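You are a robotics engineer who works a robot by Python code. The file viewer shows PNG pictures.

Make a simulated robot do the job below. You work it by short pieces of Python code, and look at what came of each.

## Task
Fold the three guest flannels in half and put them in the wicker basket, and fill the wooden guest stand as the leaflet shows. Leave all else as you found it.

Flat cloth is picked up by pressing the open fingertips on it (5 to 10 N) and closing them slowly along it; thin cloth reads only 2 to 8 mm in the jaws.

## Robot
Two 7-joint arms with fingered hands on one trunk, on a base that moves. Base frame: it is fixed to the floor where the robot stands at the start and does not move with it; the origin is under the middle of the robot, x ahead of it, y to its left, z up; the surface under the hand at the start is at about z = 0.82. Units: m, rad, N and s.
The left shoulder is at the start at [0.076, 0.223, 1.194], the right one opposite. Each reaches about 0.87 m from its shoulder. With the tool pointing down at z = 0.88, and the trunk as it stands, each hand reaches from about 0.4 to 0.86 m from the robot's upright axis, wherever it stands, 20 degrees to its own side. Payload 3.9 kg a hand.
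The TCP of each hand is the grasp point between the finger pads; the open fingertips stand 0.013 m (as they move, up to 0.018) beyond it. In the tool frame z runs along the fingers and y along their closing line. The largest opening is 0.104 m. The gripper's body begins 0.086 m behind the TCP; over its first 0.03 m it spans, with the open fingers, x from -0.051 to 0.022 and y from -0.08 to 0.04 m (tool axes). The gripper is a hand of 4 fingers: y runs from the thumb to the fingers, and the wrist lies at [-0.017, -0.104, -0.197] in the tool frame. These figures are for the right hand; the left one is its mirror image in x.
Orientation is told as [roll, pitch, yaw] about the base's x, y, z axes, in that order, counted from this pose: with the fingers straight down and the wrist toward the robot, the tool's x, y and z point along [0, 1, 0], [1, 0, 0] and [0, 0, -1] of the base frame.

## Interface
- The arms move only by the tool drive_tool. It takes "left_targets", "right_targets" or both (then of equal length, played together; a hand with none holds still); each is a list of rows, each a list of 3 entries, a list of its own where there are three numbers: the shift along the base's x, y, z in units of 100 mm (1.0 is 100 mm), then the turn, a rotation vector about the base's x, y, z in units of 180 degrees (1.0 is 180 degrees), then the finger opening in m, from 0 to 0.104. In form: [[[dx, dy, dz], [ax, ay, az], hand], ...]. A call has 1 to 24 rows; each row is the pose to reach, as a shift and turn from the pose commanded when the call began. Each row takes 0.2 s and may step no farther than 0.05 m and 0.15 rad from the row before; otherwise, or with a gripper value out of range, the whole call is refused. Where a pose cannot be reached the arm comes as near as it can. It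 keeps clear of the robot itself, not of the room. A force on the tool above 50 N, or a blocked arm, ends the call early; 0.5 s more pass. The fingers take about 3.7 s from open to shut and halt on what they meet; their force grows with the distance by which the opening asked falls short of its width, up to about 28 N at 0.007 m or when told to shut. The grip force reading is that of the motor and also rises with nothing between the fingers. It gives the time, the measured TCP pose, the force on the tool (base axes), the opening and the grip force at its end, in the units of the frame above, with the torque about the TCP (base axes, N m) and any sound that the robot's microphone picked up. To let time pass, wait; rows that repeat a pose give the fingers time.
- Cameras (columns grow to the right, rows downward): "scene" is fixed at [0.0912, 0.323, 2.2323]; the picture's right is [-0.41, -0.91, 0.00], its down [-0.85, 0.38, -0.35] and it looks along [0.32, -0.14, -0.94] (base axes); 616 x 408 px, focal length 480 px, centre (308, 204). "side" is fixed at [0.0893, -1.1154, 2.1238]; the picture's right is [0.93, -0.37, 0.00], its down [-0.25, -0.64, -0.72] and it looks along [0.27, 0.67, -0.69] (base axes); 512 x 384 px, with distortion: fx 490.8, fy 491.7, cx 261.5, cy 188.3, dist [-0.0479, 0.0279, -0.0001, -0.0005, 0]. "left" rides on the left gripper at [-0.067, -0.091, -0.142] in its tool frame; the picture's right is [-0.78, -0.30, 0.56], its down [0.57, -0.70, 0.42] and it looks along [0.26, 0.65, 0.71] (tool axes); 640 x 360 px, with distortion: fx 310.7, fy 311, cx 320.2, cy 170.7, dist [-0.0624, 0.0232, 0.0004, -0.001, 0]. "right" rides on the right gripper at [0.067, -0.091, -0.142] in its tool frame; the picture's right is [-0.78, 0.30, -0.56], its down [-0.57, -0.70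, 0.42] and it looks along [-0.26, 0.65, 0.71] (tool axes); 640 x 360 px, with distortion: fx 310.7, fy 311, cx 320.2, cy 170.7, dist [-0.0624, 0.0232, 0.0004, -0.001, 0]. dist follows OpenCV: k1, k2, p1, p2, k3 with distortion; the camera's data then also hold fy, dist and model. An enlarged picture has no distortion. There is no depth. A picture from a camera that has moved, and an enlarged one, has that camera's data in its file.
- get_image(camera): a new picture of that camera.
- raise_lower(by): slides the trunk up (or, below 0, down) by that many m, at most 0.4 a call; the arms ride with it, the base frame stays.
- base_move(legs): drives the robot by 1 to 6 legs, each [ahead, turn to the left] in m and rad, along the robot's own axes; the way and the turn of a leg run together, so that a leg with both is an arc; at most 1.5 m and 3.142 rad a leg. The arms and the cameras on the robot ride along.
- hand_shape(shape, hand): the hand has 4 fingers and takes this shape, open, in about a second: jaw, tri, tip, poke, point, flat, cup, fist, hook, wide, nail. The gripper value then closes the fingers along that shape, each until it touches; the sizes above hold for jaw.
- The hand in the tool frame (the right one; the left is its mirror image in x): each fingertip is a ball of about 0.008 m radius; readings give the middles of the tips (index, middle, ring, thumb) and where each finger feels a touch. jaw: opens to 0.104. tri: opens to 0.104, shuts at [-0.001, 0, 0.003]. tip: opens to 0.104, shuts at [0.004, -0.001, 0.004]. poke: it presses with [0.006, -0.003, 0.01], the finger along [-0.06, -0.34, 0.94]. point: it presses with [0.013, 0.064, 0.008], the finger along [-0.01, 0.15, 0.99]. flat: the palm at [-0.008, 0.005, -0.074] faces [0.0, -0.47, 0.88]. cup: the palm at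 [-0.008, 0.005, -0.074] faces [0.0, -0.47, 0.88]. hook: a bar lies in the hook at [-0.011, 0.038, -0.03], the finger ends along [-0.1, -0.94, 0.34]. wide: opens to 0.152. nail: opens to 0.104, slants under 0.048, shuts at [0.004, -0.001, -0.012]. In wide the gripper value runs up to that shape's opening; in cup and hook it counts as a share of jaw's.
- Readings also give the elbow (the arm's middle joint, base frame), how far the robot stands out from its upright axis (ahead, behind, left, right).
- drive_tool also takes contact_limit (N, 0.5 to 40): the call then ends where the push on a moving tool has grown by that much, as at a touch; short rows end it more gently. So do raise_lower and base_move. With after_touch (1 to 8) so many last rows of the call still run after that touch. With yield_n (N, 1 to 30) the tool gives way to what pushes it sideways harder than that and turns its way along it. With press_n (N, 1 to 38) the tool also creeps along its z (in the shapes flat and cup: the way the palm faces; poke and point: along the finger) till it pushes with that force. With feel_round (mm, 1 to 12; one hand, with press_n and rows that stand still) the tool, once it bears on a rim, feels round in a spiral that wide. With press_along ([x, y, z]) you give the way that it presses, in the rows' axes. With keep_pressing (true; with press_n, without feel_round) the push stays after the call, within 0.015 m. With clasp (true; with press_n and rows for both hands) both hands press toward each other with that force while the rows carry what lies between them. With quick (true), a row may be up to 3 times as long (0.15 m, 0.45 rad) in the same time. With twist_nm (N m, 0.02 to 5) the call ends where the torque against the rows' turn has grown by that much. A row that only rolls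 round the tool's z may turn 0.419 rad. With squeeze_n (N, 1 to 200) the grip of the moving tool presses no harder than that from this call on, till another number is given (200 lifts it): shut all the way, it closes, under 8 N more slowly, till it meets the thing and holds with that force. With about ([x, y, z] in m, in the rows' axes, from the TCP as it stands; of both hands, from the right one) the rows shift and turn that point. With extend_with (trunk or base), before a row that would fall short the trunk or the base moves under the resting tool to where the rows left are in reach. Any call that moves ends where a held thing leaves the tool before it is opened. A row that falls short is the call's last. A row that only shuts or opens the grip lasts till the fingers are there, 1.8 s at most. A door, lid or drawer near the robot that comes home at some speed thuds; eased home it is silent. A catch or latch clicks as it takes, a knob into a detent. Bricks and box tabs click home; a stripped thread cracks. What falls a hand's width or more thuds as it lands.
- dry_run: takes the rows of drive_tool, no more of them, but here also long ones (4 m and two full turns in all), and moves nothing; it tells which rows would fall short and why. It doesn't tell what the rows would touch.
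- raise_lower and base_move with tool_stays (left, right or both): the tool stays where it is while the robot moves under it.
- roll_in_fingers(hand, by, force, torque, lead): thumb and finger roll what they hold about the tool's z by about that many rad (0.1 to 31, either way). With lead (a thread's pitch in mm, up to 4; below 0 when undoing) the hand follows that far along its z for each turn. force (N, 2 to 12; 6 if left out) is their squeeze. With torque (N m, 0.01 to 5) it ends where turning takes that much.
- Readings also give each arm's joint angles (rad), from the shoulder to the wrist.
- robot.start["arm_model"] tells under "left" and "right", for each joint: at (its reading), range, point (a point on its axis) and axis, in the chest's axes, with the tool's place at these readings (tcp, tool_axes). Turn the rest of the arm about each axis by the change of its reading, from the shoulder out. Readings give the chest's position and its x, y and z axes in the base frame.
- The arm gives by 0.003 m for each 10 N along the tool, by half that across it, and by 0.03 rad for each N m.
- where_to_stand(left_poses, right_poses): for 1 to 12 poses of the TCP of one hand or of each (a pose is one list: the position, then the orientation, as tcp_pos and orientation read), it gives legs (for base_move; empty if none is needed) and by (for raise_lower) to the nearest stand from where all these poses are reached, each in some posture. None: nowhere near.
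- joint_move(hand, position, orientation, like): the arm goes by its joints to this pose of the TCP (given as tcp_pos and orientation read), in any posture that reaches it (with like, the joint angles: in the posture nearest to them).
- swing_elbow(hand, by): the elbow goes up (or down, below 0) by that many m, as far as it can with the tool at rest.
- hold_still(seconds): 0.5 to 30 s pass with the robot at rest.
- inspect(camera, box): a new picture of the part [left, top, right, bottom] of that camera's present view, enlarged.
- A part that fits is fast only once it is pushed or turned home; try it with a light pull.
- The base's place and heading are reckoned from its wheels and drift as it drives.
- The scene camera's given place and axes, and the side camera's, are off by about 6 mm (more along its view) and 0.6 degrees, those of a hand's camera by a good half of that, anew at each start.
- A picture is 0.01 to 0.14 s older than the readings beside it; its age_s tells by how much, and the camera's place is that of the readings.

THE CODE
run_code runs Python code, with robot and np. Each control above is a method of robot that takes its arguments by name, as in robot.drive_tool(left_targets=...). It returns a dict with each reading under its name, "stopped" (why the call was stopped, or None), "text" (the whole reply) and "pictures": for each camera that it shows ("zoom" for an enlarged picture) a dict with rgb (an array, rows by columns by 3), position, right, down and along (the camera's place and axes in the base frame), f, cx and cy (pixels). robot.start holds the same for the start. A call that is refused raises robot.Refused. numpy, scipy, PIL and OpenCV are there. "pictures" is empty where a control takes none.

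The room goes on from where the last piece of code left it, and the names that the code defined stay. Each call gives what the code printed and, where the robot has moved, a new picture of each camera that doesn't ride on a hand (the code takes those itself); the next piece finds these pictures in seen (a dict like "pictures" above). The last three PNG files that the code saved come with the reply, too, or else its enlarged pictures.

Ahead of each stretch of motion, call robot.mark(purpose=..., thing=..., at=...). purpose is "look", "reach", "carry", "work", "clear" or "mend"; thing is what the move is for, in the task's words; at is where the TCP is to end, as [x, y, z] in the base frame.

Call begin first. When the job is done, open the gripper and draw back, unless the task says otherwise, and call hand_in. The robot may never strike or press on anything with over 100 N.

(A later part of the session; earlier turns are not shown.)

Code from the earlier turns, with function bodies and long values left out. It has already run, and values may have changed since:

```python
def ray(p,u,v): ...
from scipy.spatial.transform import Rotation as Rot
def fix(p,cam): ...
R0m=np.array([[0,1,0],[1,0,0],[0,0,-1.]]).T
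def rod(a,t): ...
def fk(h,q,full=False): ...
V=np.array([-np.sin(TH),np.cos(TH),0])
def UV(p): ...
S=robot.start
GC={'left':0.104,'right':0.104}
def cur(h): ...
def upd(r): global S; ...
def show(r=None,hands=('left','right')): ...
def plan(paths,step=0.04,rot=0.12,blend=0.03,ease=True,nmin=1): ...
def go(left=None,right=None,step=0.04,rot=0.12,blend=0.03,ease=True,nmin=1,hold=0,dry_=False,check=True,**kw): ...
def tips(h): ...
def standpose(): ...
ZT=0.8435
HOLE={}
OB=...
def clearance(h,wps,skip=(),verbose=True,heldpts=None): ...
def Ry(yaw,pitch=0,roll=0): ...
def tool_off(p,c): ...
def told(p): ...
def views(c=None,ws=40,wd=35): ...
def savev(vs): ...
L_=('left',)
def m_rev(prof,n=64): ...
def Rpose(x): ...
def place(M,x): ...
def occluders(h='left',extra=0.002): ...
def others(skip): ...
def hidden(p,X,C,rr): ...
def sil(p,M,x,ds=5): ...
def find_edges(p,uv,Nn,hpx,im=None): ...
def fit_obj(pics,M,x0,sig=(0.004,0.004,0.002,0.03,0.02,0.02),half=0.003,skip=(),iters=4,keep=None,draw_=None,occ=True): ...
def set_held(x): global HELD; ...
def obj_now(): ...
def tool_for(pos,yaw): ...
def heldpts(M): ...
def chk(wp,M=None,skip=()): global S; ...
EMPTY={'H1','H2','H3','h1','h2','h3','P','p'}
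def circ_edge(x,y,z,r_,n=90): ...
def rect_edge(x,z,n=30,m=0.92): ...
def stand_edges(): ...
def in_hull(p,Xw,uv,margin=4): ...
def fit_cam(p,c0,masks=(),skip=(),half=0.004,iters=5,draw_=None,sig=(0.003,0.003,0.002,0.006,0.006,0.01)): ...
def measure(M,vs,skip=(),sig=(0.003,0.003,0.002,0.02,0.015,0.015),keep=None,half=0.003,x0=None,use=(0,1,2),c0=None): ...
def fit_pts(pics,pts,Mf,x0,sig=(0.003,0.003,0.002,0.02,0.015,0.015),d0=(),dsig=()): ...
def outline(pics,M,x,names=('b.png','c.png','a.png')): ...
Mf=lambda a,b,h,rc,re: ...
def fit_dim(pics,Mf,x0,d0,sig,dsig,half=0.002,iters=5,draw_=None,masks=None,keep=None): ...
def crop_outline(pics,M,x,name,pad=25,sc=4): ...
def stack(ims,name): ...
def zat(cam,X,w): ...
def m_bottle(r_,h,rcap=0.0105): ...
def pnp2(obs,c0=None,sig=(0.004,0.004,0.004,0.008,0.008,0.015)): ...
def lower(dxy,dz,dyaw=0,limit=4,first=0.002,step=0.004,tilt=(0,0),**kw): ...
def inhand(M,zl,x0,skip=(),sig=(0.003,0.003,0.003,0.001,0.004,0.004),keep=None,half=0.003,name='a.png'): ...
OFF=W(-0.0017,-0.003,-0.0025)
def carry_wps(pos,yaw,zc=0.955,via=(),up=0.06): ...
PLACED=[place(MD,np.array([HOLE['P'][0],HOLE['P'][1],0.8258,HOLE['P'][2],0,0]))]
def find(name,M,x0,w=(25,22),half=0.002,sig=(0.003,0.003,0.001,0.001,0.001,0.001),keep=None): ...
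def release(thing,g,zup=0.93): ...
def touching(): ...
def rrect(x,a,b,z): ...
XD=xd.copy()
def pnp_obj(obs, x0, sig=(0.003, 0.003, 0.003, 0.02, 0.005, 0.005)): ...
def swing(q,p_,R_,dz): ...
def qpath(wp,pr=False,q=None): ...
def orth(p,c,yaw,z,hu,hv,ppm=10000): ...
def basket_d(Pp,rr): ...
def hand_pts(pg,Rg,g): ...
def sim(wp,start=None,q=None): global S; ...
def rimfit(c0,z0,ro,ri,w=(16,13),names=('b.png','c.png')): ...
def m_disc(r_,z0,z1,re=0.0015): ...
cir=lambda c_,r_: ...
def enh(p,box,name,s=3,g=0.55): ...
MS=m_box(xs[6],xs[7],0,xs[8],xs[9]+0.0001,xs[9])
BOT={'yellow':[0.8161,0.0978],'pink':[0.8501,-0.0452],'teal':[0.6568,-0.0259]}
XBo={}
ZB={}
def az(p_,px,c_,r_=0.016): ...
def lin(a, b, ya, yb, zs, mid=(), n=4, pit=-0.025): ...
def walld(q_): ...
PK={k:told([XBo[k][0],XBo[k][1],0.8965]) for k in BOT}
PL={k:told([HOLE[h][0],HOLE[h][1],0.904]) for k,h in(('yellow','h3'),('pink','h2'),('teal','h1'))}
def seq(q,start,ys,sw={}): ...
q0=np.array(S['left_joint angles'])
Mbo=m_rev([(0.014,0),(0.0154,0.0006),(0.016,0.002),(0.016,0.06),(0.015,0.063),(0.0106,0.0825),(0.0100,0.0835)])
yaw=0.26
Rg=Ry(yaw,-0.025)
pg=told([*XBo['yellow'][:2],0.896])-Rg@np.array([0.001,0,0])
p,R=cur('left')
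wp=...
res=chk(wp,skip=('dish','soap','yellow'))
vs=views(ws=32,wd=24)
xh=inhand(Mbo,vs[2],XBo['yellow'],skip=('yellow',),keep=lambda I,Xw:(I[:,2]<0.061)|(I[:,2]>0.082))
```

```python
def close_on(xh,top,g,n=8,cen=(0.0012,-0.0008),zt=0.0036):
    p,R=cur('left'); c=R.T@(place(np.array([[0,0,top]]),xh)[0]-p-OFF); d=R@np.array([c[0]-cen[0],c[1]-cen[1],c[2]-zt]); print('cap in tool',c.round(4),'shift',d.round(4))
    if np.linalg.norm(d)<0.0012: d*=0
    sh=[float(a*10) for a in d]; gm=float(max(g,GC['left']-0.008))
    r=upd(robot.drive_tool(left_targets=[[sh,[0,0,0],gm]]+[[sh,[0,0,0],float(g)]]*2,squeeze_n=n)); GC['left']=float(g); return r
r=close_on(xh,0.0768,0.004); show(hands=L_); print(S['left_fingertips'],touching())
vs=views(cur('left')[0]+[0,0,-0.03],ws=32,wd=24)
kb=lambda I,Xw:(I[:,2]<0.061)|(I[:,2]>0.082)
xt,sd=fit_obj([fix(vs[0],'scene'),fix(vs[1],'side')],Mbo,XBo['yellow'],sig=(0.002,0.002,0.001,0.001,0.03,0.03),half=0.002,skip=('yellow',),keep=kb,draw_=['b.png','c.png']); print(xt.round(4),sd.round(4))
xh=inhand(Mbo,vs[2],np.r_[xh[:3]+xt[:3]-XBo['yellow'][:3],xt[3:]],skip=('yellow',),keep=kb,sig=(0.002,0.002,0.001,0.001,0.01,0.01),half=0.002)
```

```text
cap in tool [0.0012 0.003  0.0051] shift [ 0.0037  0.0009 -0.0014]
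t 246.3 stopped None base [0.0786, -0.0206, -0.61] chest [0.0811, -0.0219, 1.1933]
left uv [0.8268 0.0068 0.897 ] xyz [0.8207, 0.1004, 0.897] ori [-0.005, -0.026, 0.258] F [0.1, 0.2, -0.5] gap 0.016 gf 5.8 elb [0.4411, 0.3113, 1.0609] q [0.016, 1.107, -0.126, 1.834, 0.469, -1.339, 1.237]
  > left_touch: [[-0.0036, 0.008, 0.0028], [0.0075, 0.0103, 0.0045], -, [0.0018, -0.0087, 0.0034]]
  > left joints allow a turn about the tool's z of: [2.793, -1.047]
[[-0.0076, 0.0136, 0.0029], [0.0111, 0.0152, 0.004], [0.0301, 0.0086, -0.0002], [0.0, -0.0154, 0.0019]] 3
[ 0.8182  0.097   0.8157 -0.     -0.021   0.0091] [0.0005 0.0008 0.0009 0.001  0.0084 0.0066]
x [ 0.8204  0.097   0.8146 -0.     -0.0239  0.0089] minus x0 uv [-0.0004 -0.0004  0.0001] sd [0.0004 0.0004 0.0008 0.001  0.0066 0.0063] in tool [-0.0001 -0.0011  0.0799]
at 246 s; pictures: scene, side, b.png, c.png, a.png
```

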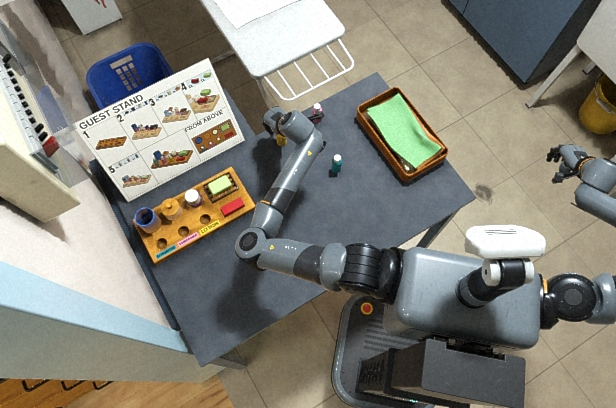

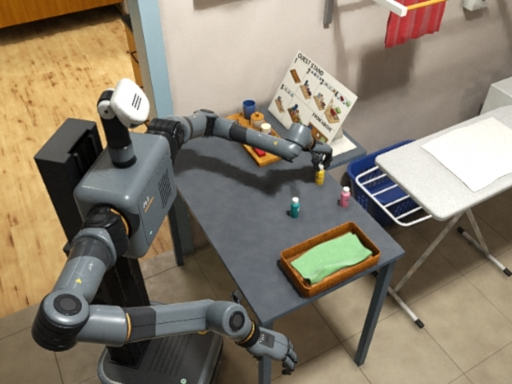

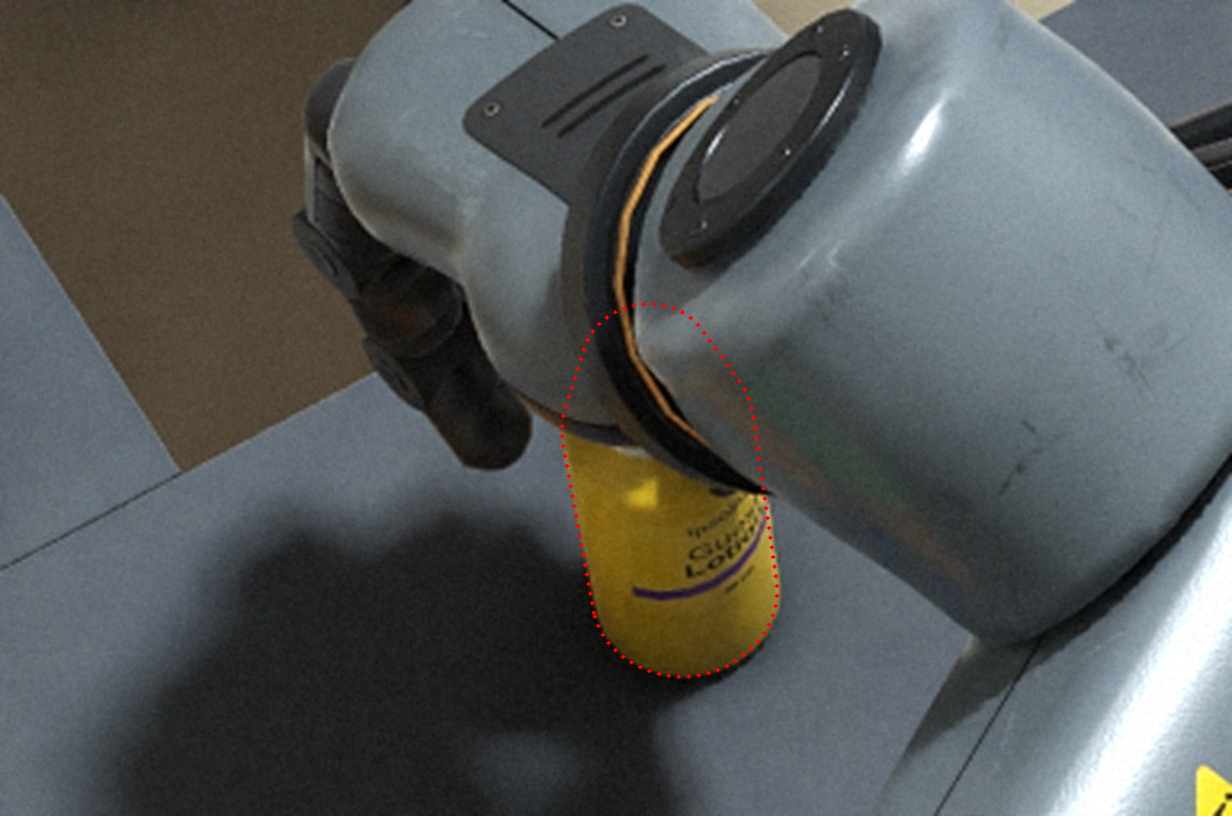

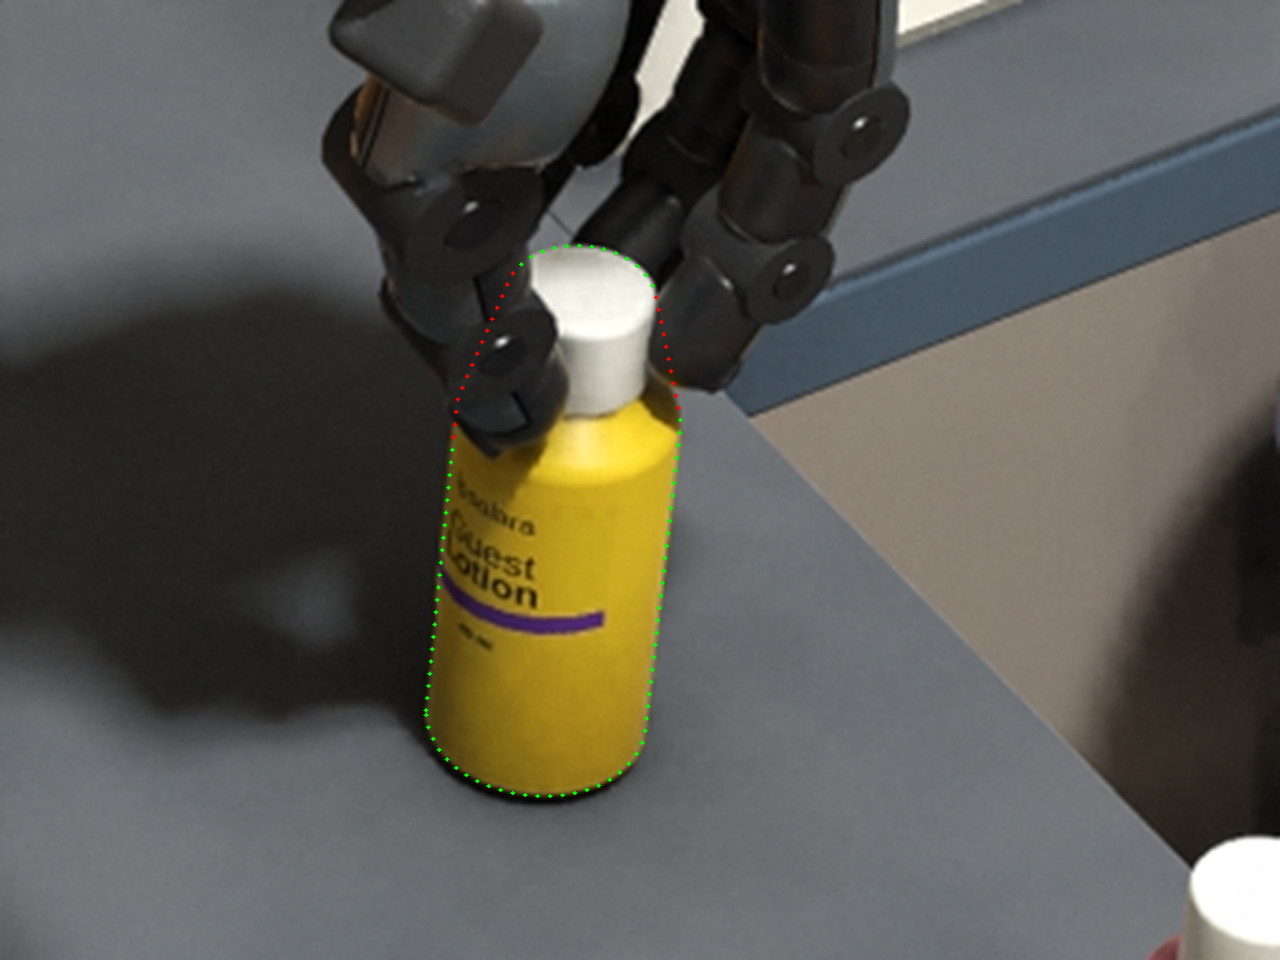

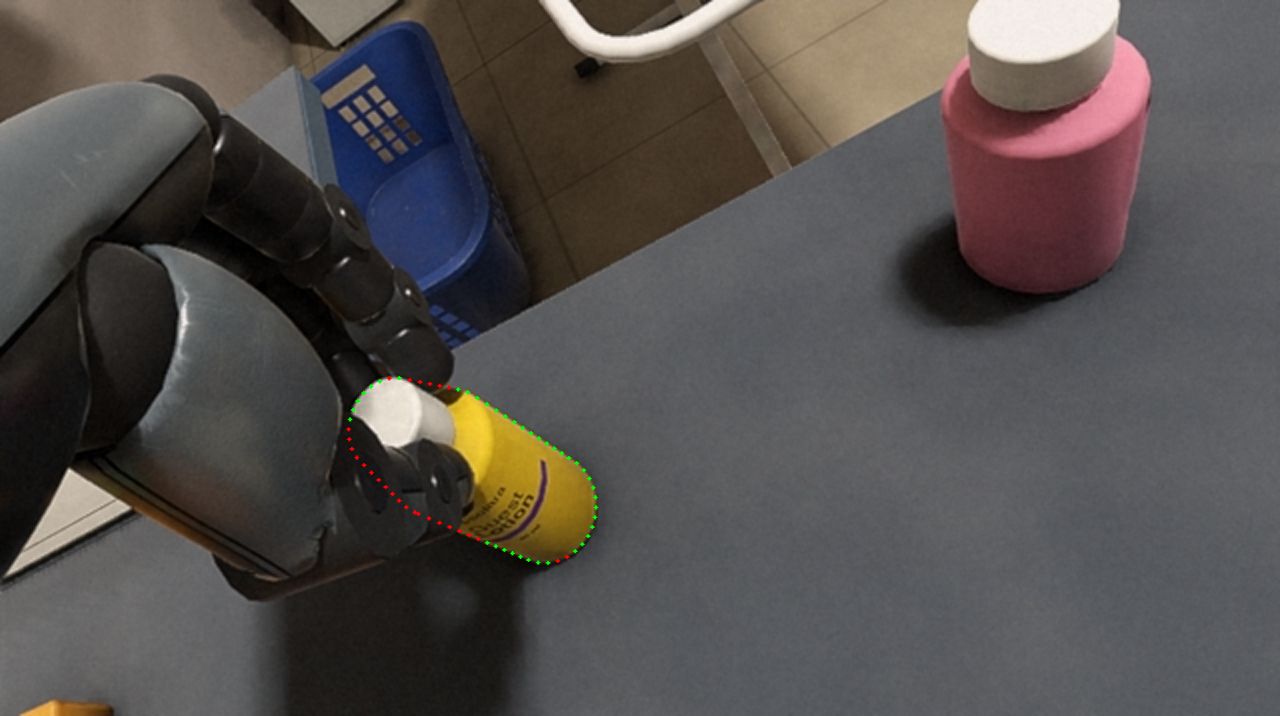

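```python
xh[3]=np.radians(200); set_held(xh); del OB['yellow']; p,R=cur('left'); H=HOLE['h3']; FRONT=0.128+np.pi
pt,Rt=tool_for([H[0],H[1],ZT+0.006],FRONT); print(pt,Rot.from_matrix(Rt@R0m.T).as_euler('xyz').round(3))
wp=[(p+[0,0,0.055],R),(np.array([0.76,0.20,0.972]),Ry(0.2,-0.025)),(pt+[0.008,-0.04,0.042],Rt),(pt+[0,0,0.022],Rt),(pt,Rt)]
res=chk(wp,Mbo); print([np.round(a_,2) for a_ in sim(wp)]); assert min(v for k,v in res.items() if k!='ikerr')>0.008
robot.mark(purpose='carry',thing='yellow lotion bottle',at=[float(pt[0]),float(pt[1]),float(pt[2]-0.026)])
r=go(left=wp,step=0.04,blend=0.02); show(hands=L_); print(S['left_fingertips'])
vs=views(obj_now()[:3]+[0,0,0.03],ws=32,wd=24)
x,pics,c=measure(Mbo,vs,sig=(0.003,0.003,0.002,0.001,0.03,0.03),skip=('dish','soap','brush'),keep=kb)
print('to hole uv',UV(np.r_[H[:2]-x[:2],0]))
```

```text
[0.65582521 0.42106762 0.93185456] [ 0.016 -0.041  0.036]
left {'held-brush': 0.028, 'held-soap': 0.024, 'ikerr': 0.0} elbow [0.197 0.381 1.07 ] q [-0.89  0.68  0.93  2.05  1.   -1.06  0.18]
[array([-0.89,  0.69,  0.94,  2.04,  1.02, -1.06,  0.17]), array([0.2 , 0.38, 1.07]), np.float64(0.25), np.float64(1.09), np.float64(0.0), np.float64(5.24)]
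t 249.4 stopped None base [0.0786, -0.0206, -0.61] chest [0.0809, -0.0218, 1.1937]
left uv [0.6994 0.3445 0.9322] xyz [0.6559, 0.4215, 0.9322] ori [0.021, -0.042, 0.04] F [0.2, 0.2, -0.6] gap 0.0122 gf 6.0 elb [0.2028, 0.372, 1.0511] q [-0.82, 0.642, 0.955, 2.04, 0.97, -1.129, 0.136]
  > left_touch: [[-0.0048, 0.0073, 0.0037], [0.0076, 0.009, 0.0029], -, [0.0019, -0.0103, 0.002]]
  > left joints allow a turn about the tool's z of: [3.142, -1.571]
[[-0.0083, 0.0115, 0.005], [0.0115, 0.0137, 0.0044], [0.0297, 0.0082, -0.0003], [-0.0005, -0.0163, 0.0031]]
cam [-0.9 -3.8 -2.4] [-0.1  -0.02  0.12] (68, 0.03) tool off [-0.0015 -0.0036 -0.0025]
obj [ 0.6564  0.4197  0.8494 -3.0096  0.0132 -0.0075] minus expected uv [-0.0003 -0.0003 -0.0004] [ 0.      0.008  -0.0064] sd [0.0002 0.0003 0.0003 0.001  0.0061 0.0051]
to hole uv [ 0.0001 -0.0006  0.    ]
at 249 s; pictures: scene, side, b.png, c.png, a.png
```

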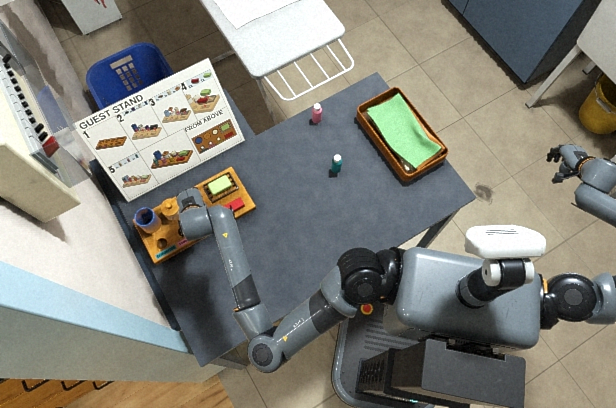

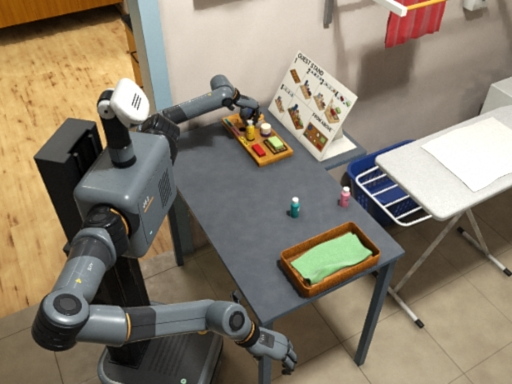

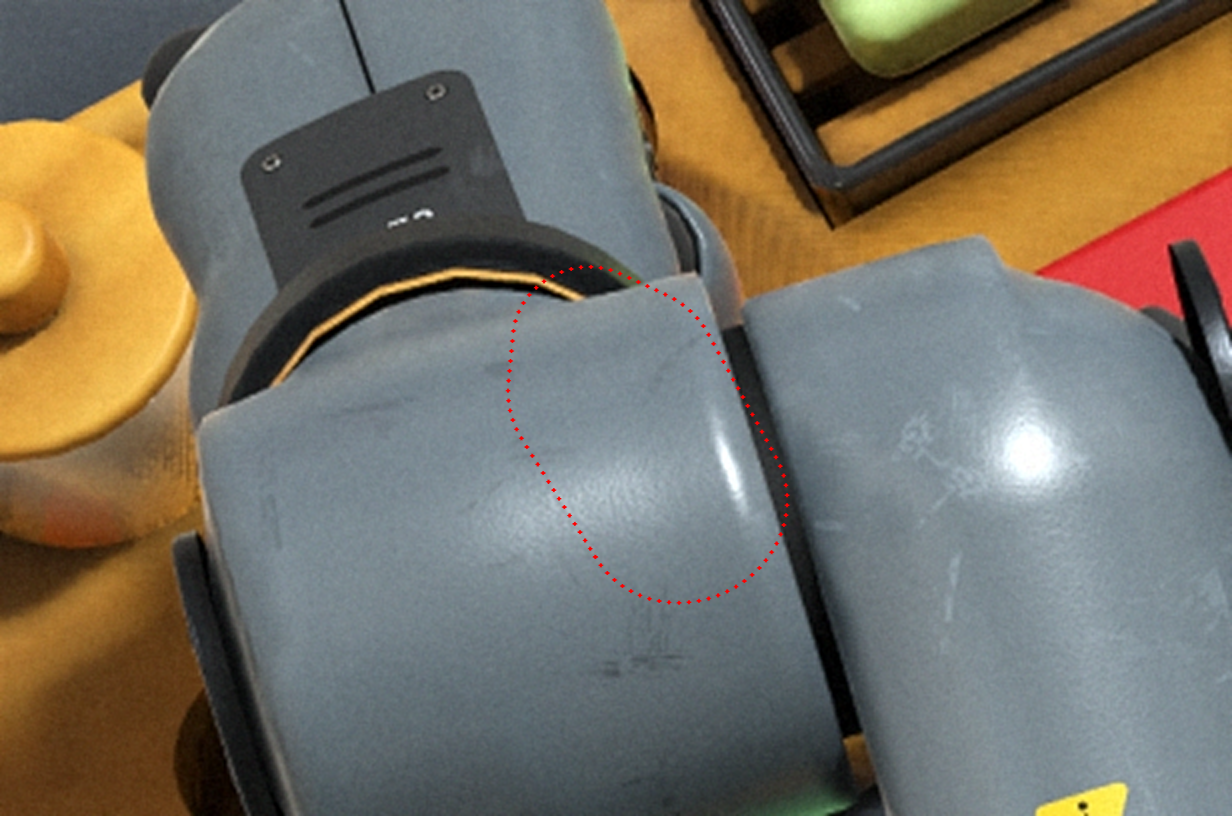

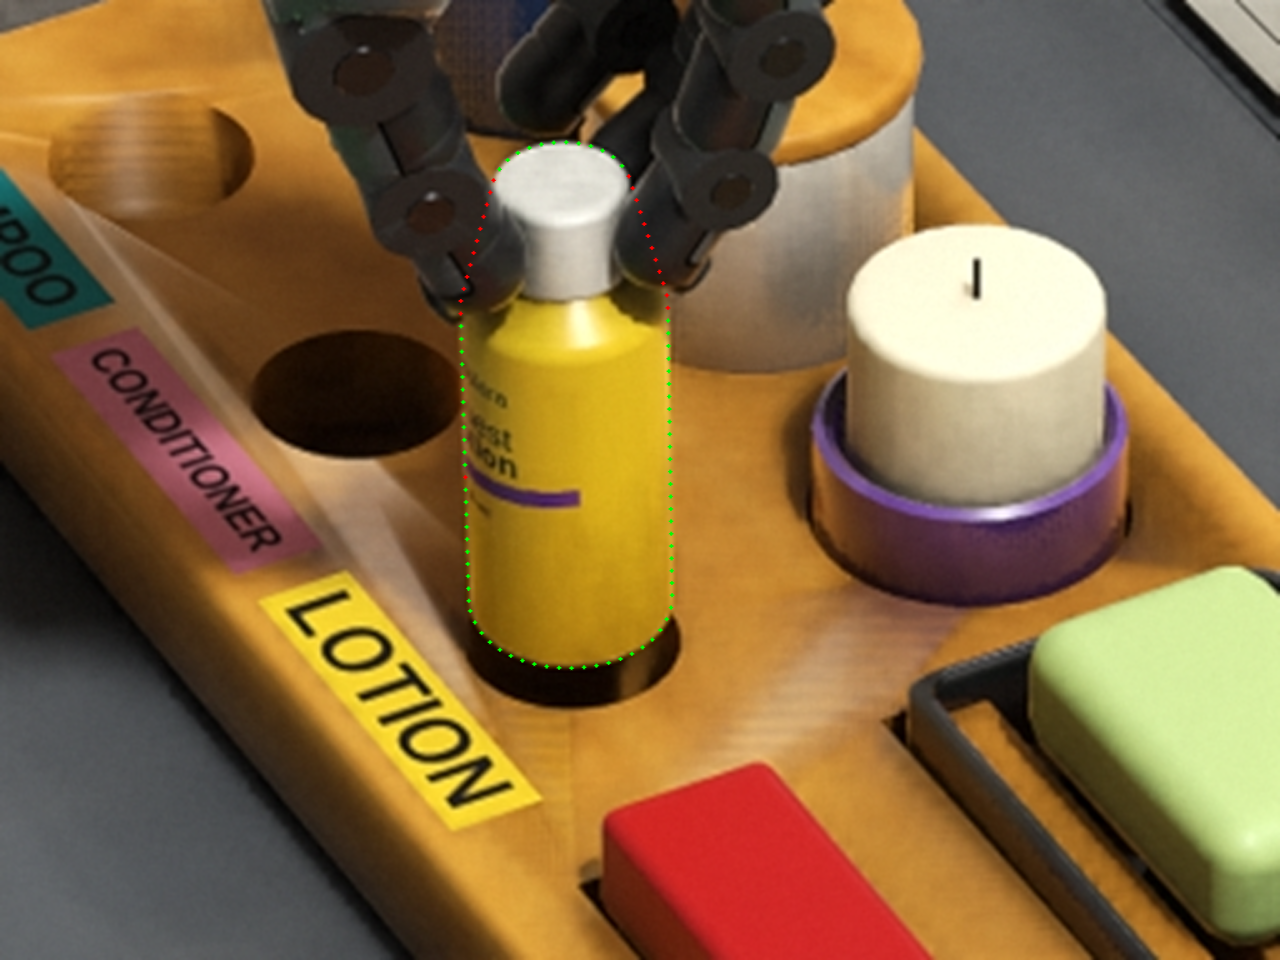

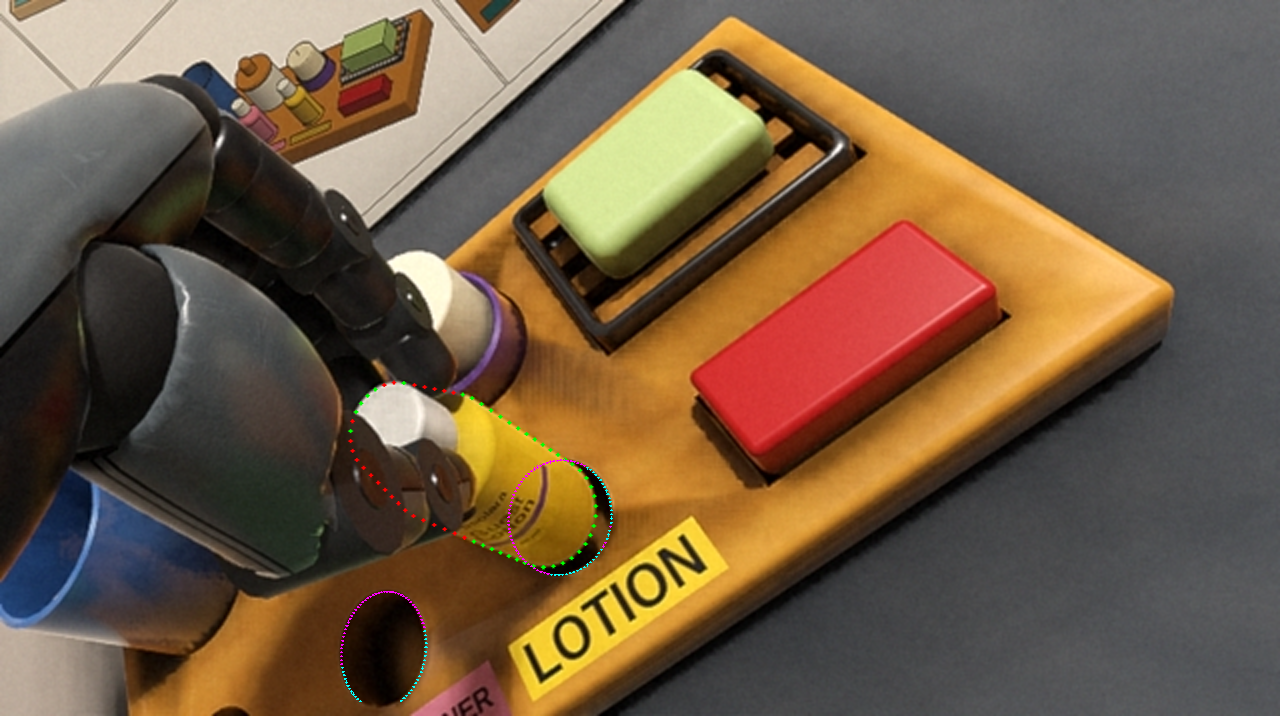

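```python
import inspect as _i
set_held(x)
r=lower(H[:2]-x[:2],0.029,limit=4,first=0.002,step=0.004)
show(hands=L_); print(obj_now())
vs=views(); savev(vs)
```

```text
went down 0.0255
t 252.0 stopped stopped in row 9 (left hand): the force on the tool changed by as much as was asked; the commanded pose now lies on the row's line, as far along as the tool got base [0.0786, -0.0206, -0.61] chest [0.0807, -0.022, 1.1937]
left uv [0.6997 0.3431 0.9067] xyz [0.6564, 0.4201, 0.9067] ori [0.023, -0.042, 0.04] F [0.4, 0.2, 0.8] gap 0.0126 gf 7.2 elb [0.2021, 0.3659, 1.0417] q [-0.803, 0.616, 0.901, 2.018, 0.927, -1.082, 0.124]
  > left_touch: [[-0.0043, 0.0076, 0.0029], [0.0082, 0.0105, 0.0046], -, [0.0015, -0.0093, 0.0027]]
  > left joints allow a turn about the tool's z of: [3.142, -1.745]
  > stopped in row 9 (left hand): the force on the tool changed by as much as was asked; the commanded pose now lies on the row's line, as far along as the tool got
t 252.0 stopped stopped in row 9 (left hand): the force on the tool changed by as much as was asked; the commanded pose now lies on the row's line, as far along as the tool got base [0.0786, -0.0206, -0.61] chest [0.0807, -0.022, 1.1937]
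left uv [0.6997 0.3431 0.9067] xyz [0.6564, 0.4201, 0.9067] ori [0.023, -0.042, 0.04] F [0.4, 0.2, 0.8] gap 0.0126 gf 7.2 elb [0.2021, 0.3659, 1.0417] q [-0.803, 0.616, 0.901, 2.018, 0.927, -1.082, 0.124]
  > left_touch: [[-0.0043, 0.0076, 0.0029], [0.0082, 0.0105, 0.0046], -, [0.0015, -0.0093, 0.0027]]
  > left joints allow a turn about the tool's z of: [3.142, -1.745]
  > stopped in row 9 (left hand): the force on the tool changed by as much as was asked; the commanded pose now lies on the row's line, as far along as the tool got
[ 0.65690775  0.41848121  0.82394877 -3.00954305  0.0152185  -0.00745553]
at 252 s; pictures: scene, side, a.png, b.png, c.png
```

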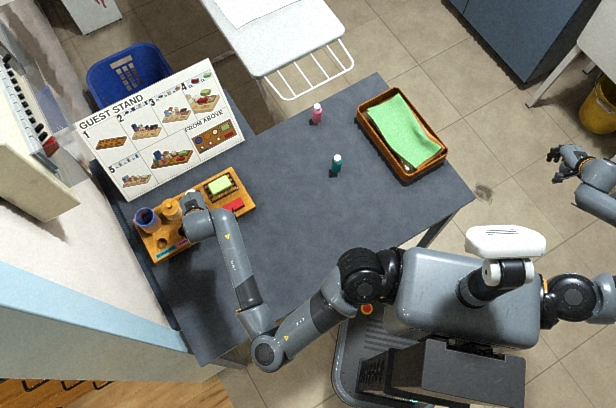

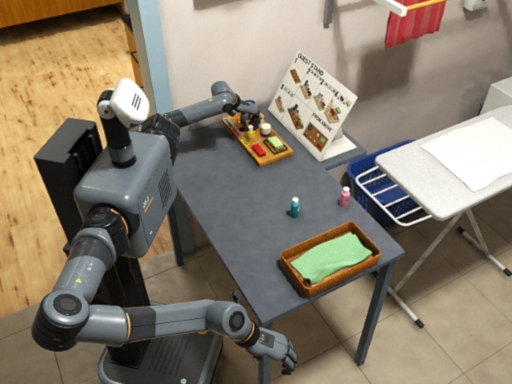

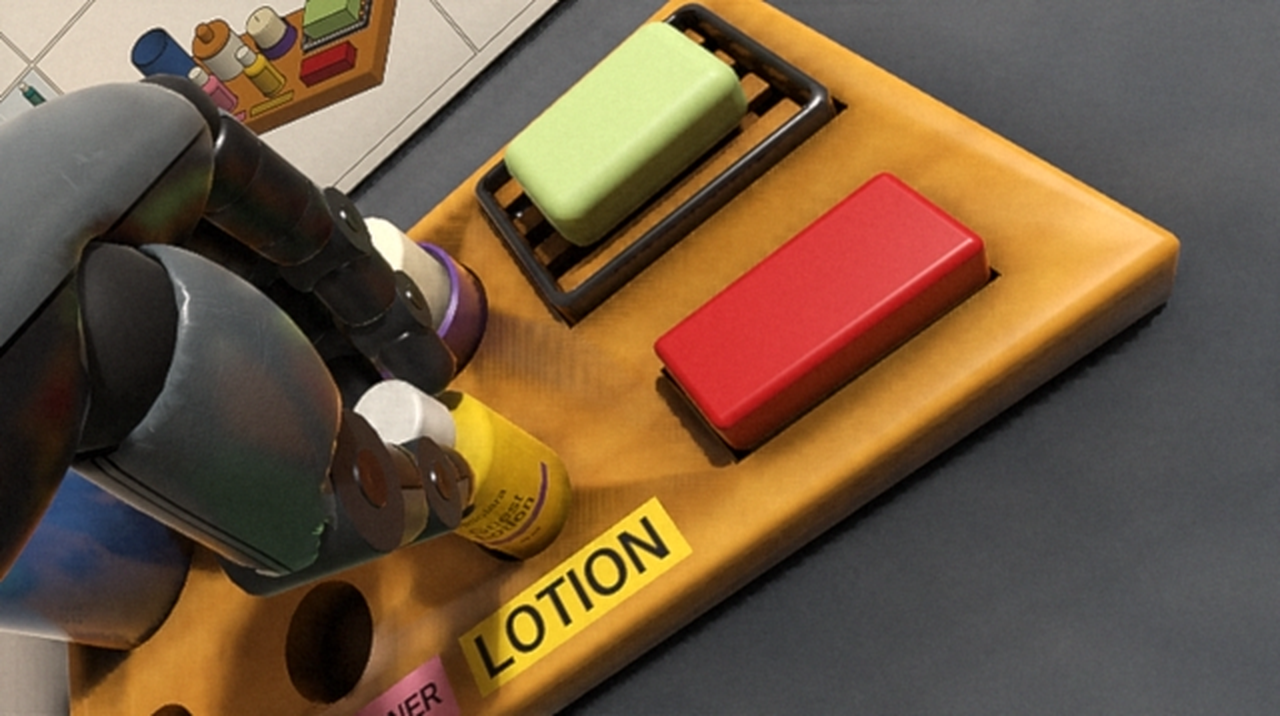

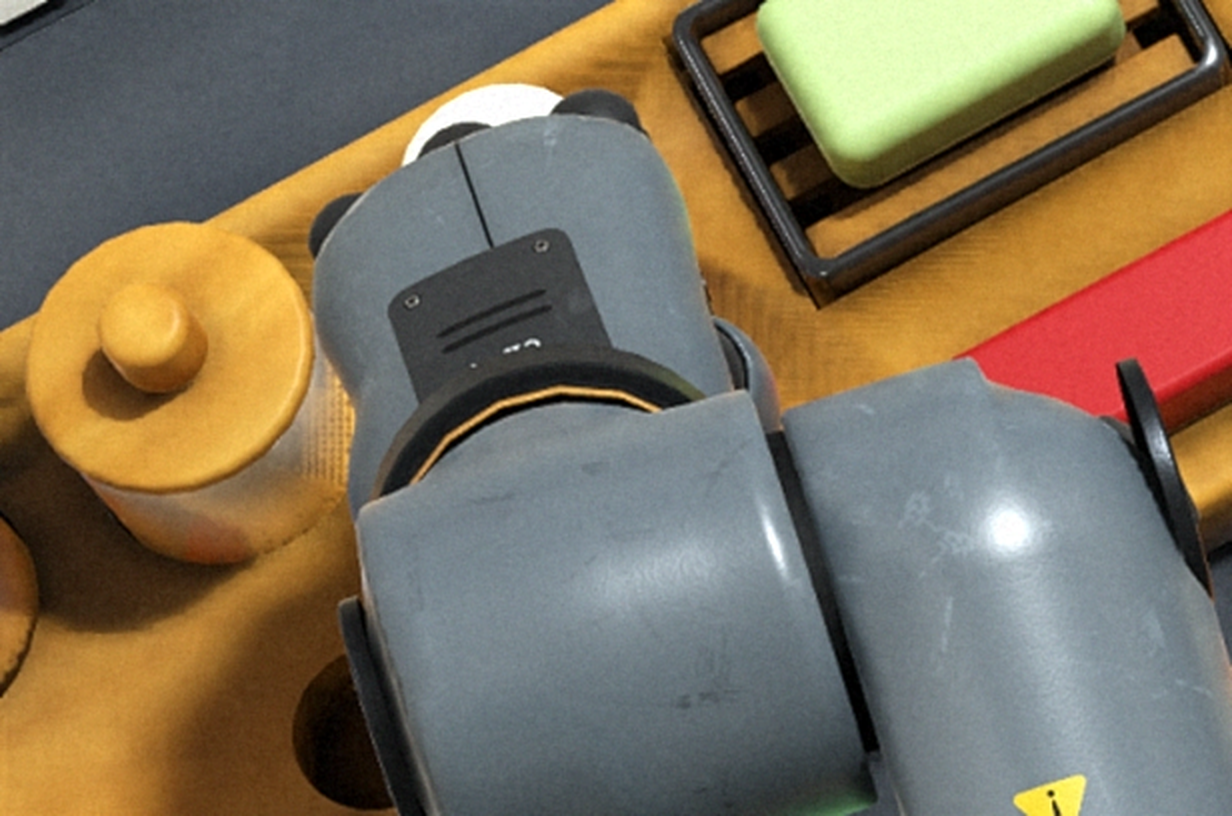

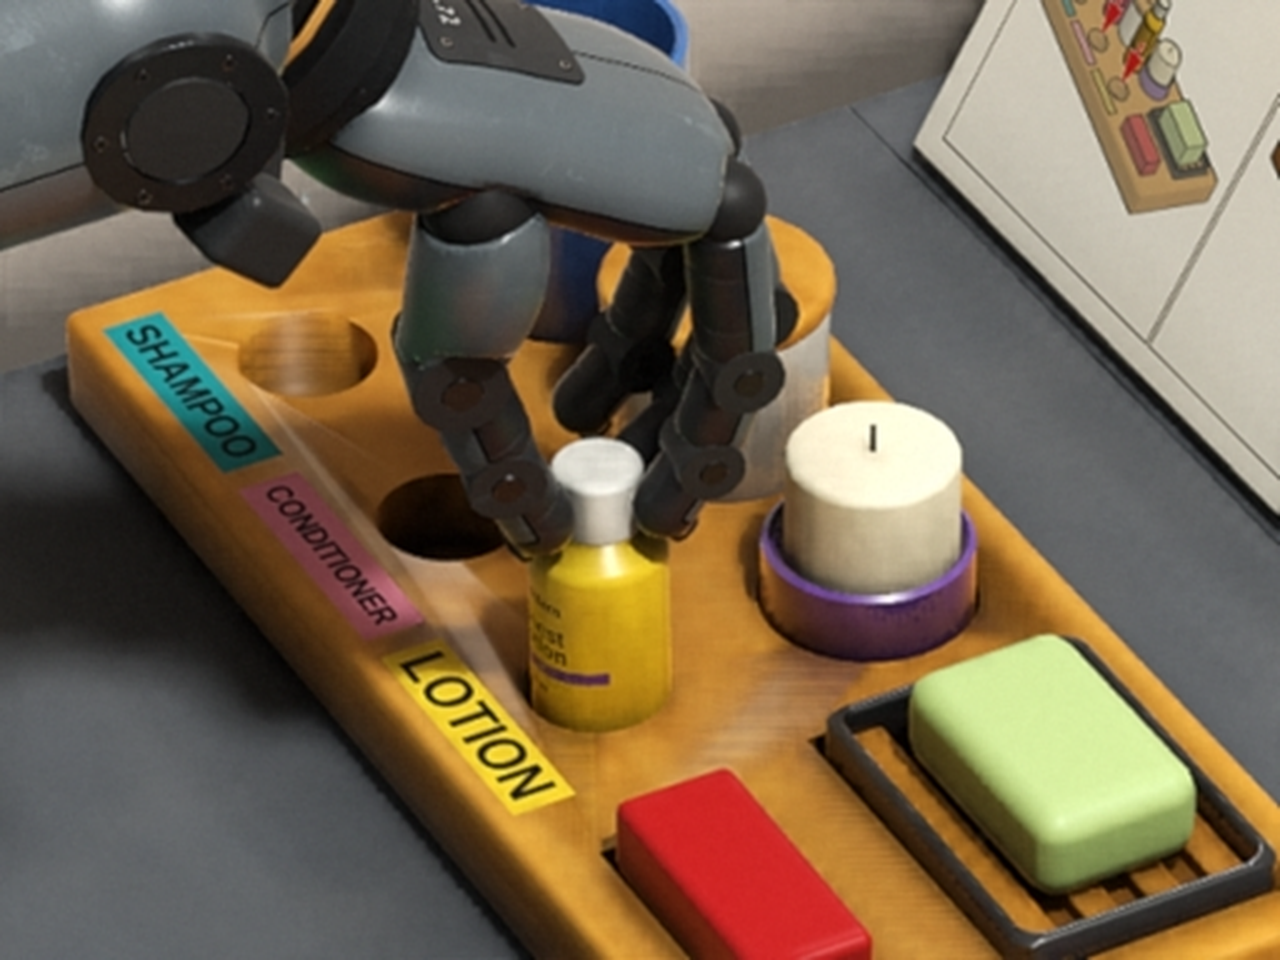

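```python
xy_=obj_now().copy()
r=release('yellow lotion bottle',0.034); show(hands=L_)
EMPTY.discard('h3'); OB['yellow']=[H[0],H[1],0.016,0.907]; xy_[:2]=H[:2]; xy_[4:]=0; PLACED.append(place(Mbo,xy_)); XBo_y=xy_
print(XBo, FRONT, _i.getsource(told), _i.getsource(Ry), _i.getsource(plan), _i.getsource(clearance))
p,R=cur('left')
B=XBo['pink']
for yp in (1.1,1.15):
    tp=told([B[0],B[1],0.896]); Rp=Ry(yp,-0.025)
    tp=tp-Rp@np.array([0.001,0.0015,0])
    wp=lin(p,tp,0.04,yp,(0.945,0.945,0.94),n=3)
    wp=[(w[0],w[1],0.034 if i==0 else 0.044) for i,w in enumerate(wp)]
    q,el,mg,ez,em,tr=sim(wp); print(yp,q.round(2),el.round(3),round(mg,3),round(ez,3),round(em,4),round(tr,2)); print(chk(wp))
```

```text
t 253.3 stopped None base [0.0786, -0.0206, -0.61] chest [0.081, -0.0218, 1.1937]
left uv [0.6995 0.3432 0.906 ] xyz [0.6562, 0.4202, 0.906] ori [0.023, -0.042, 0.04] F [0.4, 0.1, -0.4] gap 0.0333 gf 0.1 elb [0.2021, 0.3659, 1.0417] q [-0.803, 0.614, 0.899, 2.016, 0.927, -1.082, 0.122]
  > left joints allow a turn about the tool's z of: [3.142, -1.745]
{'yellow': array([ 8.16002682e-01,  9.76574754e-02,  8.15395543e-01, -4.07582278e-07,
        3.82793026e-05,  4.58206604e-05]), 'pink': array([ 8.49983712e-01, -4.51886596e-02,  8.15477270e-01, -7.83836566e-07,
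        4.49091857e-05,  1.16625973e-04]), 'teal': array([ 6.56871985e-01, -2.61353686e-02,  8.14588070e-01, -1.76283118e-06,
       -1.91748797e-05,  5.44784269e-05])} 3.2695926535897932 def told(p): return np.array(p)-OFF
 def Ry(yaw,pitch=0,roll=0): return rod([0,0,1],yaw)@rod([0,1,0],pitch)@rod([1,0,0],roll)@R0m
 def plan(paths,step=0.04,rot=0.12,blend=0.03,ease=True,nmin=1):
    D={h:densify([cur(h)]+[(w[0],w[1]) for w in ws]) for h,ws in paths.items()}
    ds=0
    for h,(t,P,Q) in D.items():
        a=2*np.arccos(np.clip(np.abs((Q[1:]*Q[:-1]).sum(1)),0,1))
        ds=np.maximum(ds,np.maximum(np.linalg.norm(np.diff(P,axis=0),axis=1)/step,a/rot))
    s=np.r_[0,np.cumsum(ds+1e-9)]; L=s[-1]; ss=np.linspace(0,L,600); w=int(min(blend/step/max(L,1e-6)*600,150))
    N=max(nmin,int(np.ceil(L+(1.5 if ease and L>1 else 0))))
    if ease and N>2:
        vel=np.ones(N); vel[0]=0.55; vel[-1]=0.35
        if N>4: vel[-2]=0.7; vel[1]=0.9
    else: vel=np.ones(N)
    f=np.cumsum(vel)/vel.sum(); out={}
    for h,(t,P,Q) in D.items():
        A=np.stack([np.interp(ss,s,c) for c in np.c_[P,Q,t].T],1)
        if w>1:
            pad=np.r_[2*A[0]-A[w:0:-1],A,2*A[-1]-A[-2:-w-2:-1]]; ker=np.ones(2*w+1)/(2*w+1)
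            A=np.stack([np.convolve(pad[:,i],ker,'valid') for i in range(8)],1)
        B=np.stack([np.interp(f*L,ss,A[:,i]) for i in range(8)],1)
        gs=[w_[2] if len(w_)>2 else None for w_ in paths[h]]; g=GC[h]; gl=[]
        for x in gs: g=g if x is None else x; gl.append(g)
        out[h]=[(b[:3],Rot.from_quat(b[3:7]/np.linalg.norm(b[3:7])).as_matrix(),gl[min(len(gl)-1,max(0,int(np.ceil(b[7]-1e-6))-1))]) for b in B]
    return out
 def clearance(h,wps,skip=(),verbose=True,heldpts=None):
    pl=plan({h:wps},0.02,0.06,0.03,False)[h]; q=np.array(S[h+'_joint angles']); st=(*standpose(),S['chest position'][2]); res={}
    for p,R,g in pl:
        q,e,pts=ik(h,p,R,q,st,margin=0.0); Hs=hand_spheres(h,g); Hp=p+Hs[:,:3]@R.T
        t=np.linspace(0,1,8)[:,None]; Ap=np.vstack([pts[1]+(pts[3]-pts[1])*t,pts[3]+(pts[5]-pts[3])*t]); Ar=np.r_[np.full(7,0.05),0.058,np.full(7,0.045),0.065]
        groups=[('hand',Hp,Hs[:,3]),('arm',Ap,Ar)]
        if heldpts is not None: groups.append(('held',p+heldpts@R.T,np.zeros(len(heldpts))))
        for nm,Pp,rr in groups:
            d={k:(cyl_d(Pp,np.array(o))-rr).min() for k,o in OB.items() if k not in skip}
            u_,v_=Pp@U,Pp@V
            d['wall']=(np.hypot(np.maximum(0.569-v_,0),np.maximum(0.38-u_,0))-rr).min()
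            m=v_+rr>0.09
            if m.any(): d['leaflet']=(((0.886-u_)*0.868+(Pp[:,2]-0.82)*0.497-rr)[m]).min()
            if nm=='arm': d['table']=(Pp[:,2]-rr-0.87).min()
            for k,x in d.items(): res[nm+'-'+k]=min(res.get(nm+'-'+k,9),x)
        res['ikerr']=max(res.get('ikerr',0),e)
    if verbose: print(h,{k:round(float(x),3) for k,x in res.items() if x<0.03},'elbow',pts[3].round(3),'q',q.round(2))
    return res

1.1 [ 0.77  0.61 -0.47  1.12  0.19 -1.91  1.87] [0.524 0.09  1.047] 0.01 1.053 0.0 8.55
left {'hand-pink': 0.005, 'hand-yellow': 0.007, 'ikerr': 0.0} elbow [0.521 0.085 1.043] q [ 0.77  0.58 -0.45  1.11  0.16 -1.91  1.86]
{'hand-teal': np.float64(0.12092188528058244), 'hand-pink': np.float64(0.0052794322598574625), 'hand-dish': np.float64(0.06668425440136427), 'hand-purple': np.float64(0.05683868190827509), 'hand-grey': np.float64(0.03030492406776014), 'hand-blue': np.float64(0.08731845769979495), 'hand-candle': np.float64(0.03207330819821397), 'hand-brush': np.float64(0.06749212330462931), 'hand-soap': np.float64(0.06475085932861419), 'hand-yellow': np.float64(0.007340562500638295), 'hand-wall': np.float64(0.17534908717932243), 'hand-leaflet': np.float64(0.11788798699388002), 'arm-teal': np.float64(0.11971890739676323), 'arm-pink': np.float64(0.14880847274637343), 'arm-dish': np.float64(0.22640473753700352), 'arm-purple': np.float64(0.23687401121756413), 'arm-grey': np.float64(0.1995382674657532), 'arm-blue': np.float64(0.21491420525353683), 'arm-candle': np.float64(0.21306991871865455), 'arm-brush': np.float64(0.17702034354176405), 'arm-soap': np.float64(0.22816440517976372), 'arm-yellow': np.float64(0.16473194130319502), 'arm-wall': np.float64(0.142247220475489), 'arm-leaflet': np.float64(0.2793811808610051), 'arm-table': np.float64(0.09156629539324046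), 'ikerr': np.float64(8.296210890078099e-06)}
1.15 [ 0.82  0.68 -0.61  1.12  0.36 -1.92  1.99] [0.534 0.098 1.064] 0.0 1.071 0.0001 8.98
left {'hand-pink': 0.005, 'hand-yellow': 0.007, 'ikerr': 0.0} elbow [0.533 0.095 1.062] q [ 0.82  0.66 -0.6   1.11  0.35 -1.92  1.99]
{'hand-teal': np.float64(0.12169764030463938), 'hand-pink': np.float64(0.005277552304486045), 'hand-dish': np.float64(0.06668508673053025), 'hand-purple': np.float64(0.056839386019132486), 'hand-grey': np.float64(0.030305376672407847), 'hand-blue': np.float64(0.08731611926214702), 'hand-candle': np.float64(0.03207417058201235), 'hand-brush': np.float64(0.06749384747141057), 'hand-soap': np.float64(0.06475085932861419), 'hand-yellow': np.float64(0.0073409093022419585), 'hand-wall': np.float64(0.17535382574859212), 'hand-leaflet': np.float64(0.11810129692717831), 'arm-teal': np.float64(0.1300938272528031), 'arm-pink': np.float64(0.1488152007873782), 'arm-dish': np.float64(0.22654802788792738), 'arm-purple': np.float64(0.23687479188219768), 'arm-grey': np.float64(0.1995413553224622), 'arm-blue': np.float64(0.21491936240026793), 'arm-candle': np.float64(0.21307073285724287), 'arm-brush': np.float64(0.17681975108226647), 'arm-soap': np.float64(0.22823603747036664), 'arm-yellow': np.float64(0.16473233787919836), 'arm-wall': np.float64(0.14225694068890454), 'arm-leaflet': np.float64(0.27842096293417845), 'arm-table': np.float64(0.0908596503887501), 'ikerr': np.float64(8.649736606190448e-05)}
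at 253 s; pictures: scene, side
```

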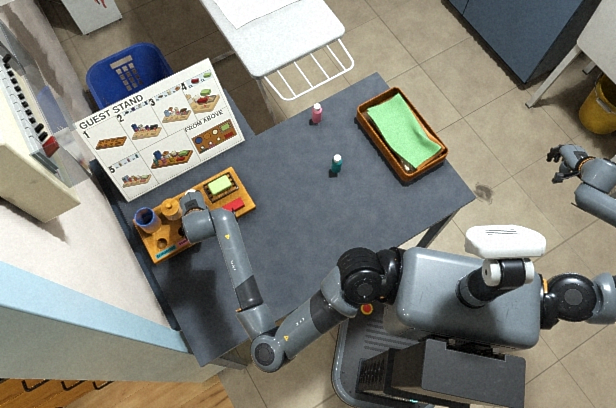

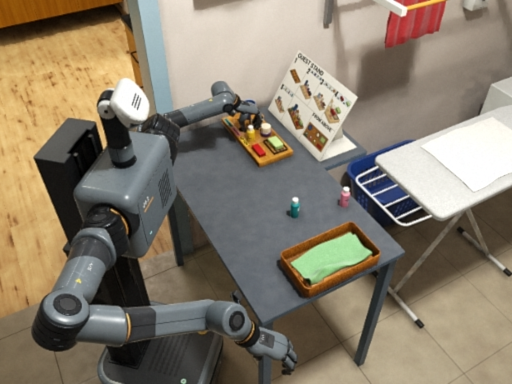

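```python
yp=1.1; Rp=Ry(yp,-0.025); tp=told([B[0],B[1],0.896])-Rp@np.array([0.001,0.0015,0])
wp=lin(p,tp,0.04,yp,(0.945,0.945,0.94),n=3)
wp=[(w[0],w[1],0.034 if i==0 else 0.044) for i,w in enumerate(wp)]
robot.mark(purpose='reach',thing='pink conditioner bottle',at=[float(a) for a in tp])
r=go(left=wp); show(hands=L_)
vs=views(); savev(vs)
xh=inhand(Mbo,vs[2],XBo['pink'],skip=('pink',),keep=kb)
```

```text
t 257.2 stopped None base [0.0786, -0.0206, -0.61] chest [0.081, -0.0222, 1.1937]
left uv [ 0.8413 -0.1399  0.8983] xyz [0.8517, -0.0438, 0.8983] ori [-0.003, -0.024, 1.098] F [0.5, 0.1, -0.4] gap 0.0432 gf 0.1 elb [0.521, 0.0869, 1.0419] q [0.759, 0.585, -0.431, 1.115, 0.148, -1.908, 1.85]
  > left joints allow a turn about the tool's z of: [2.967, -0.524]
x [ 8.531e-01 -4.330e-02  8.133e-01 -0.000e+00  1.400e-03 -5.000e-04] minus x0 uv [ 0.0034  0.0016 -0.0022] sd [0.0002 0.0006 0.001  0.001  0.0039 0.0033] in tool [-0.0005  0.0026  0.0826]
at 257 s; pictures: scene, side, b.png, c.png, a.png
```

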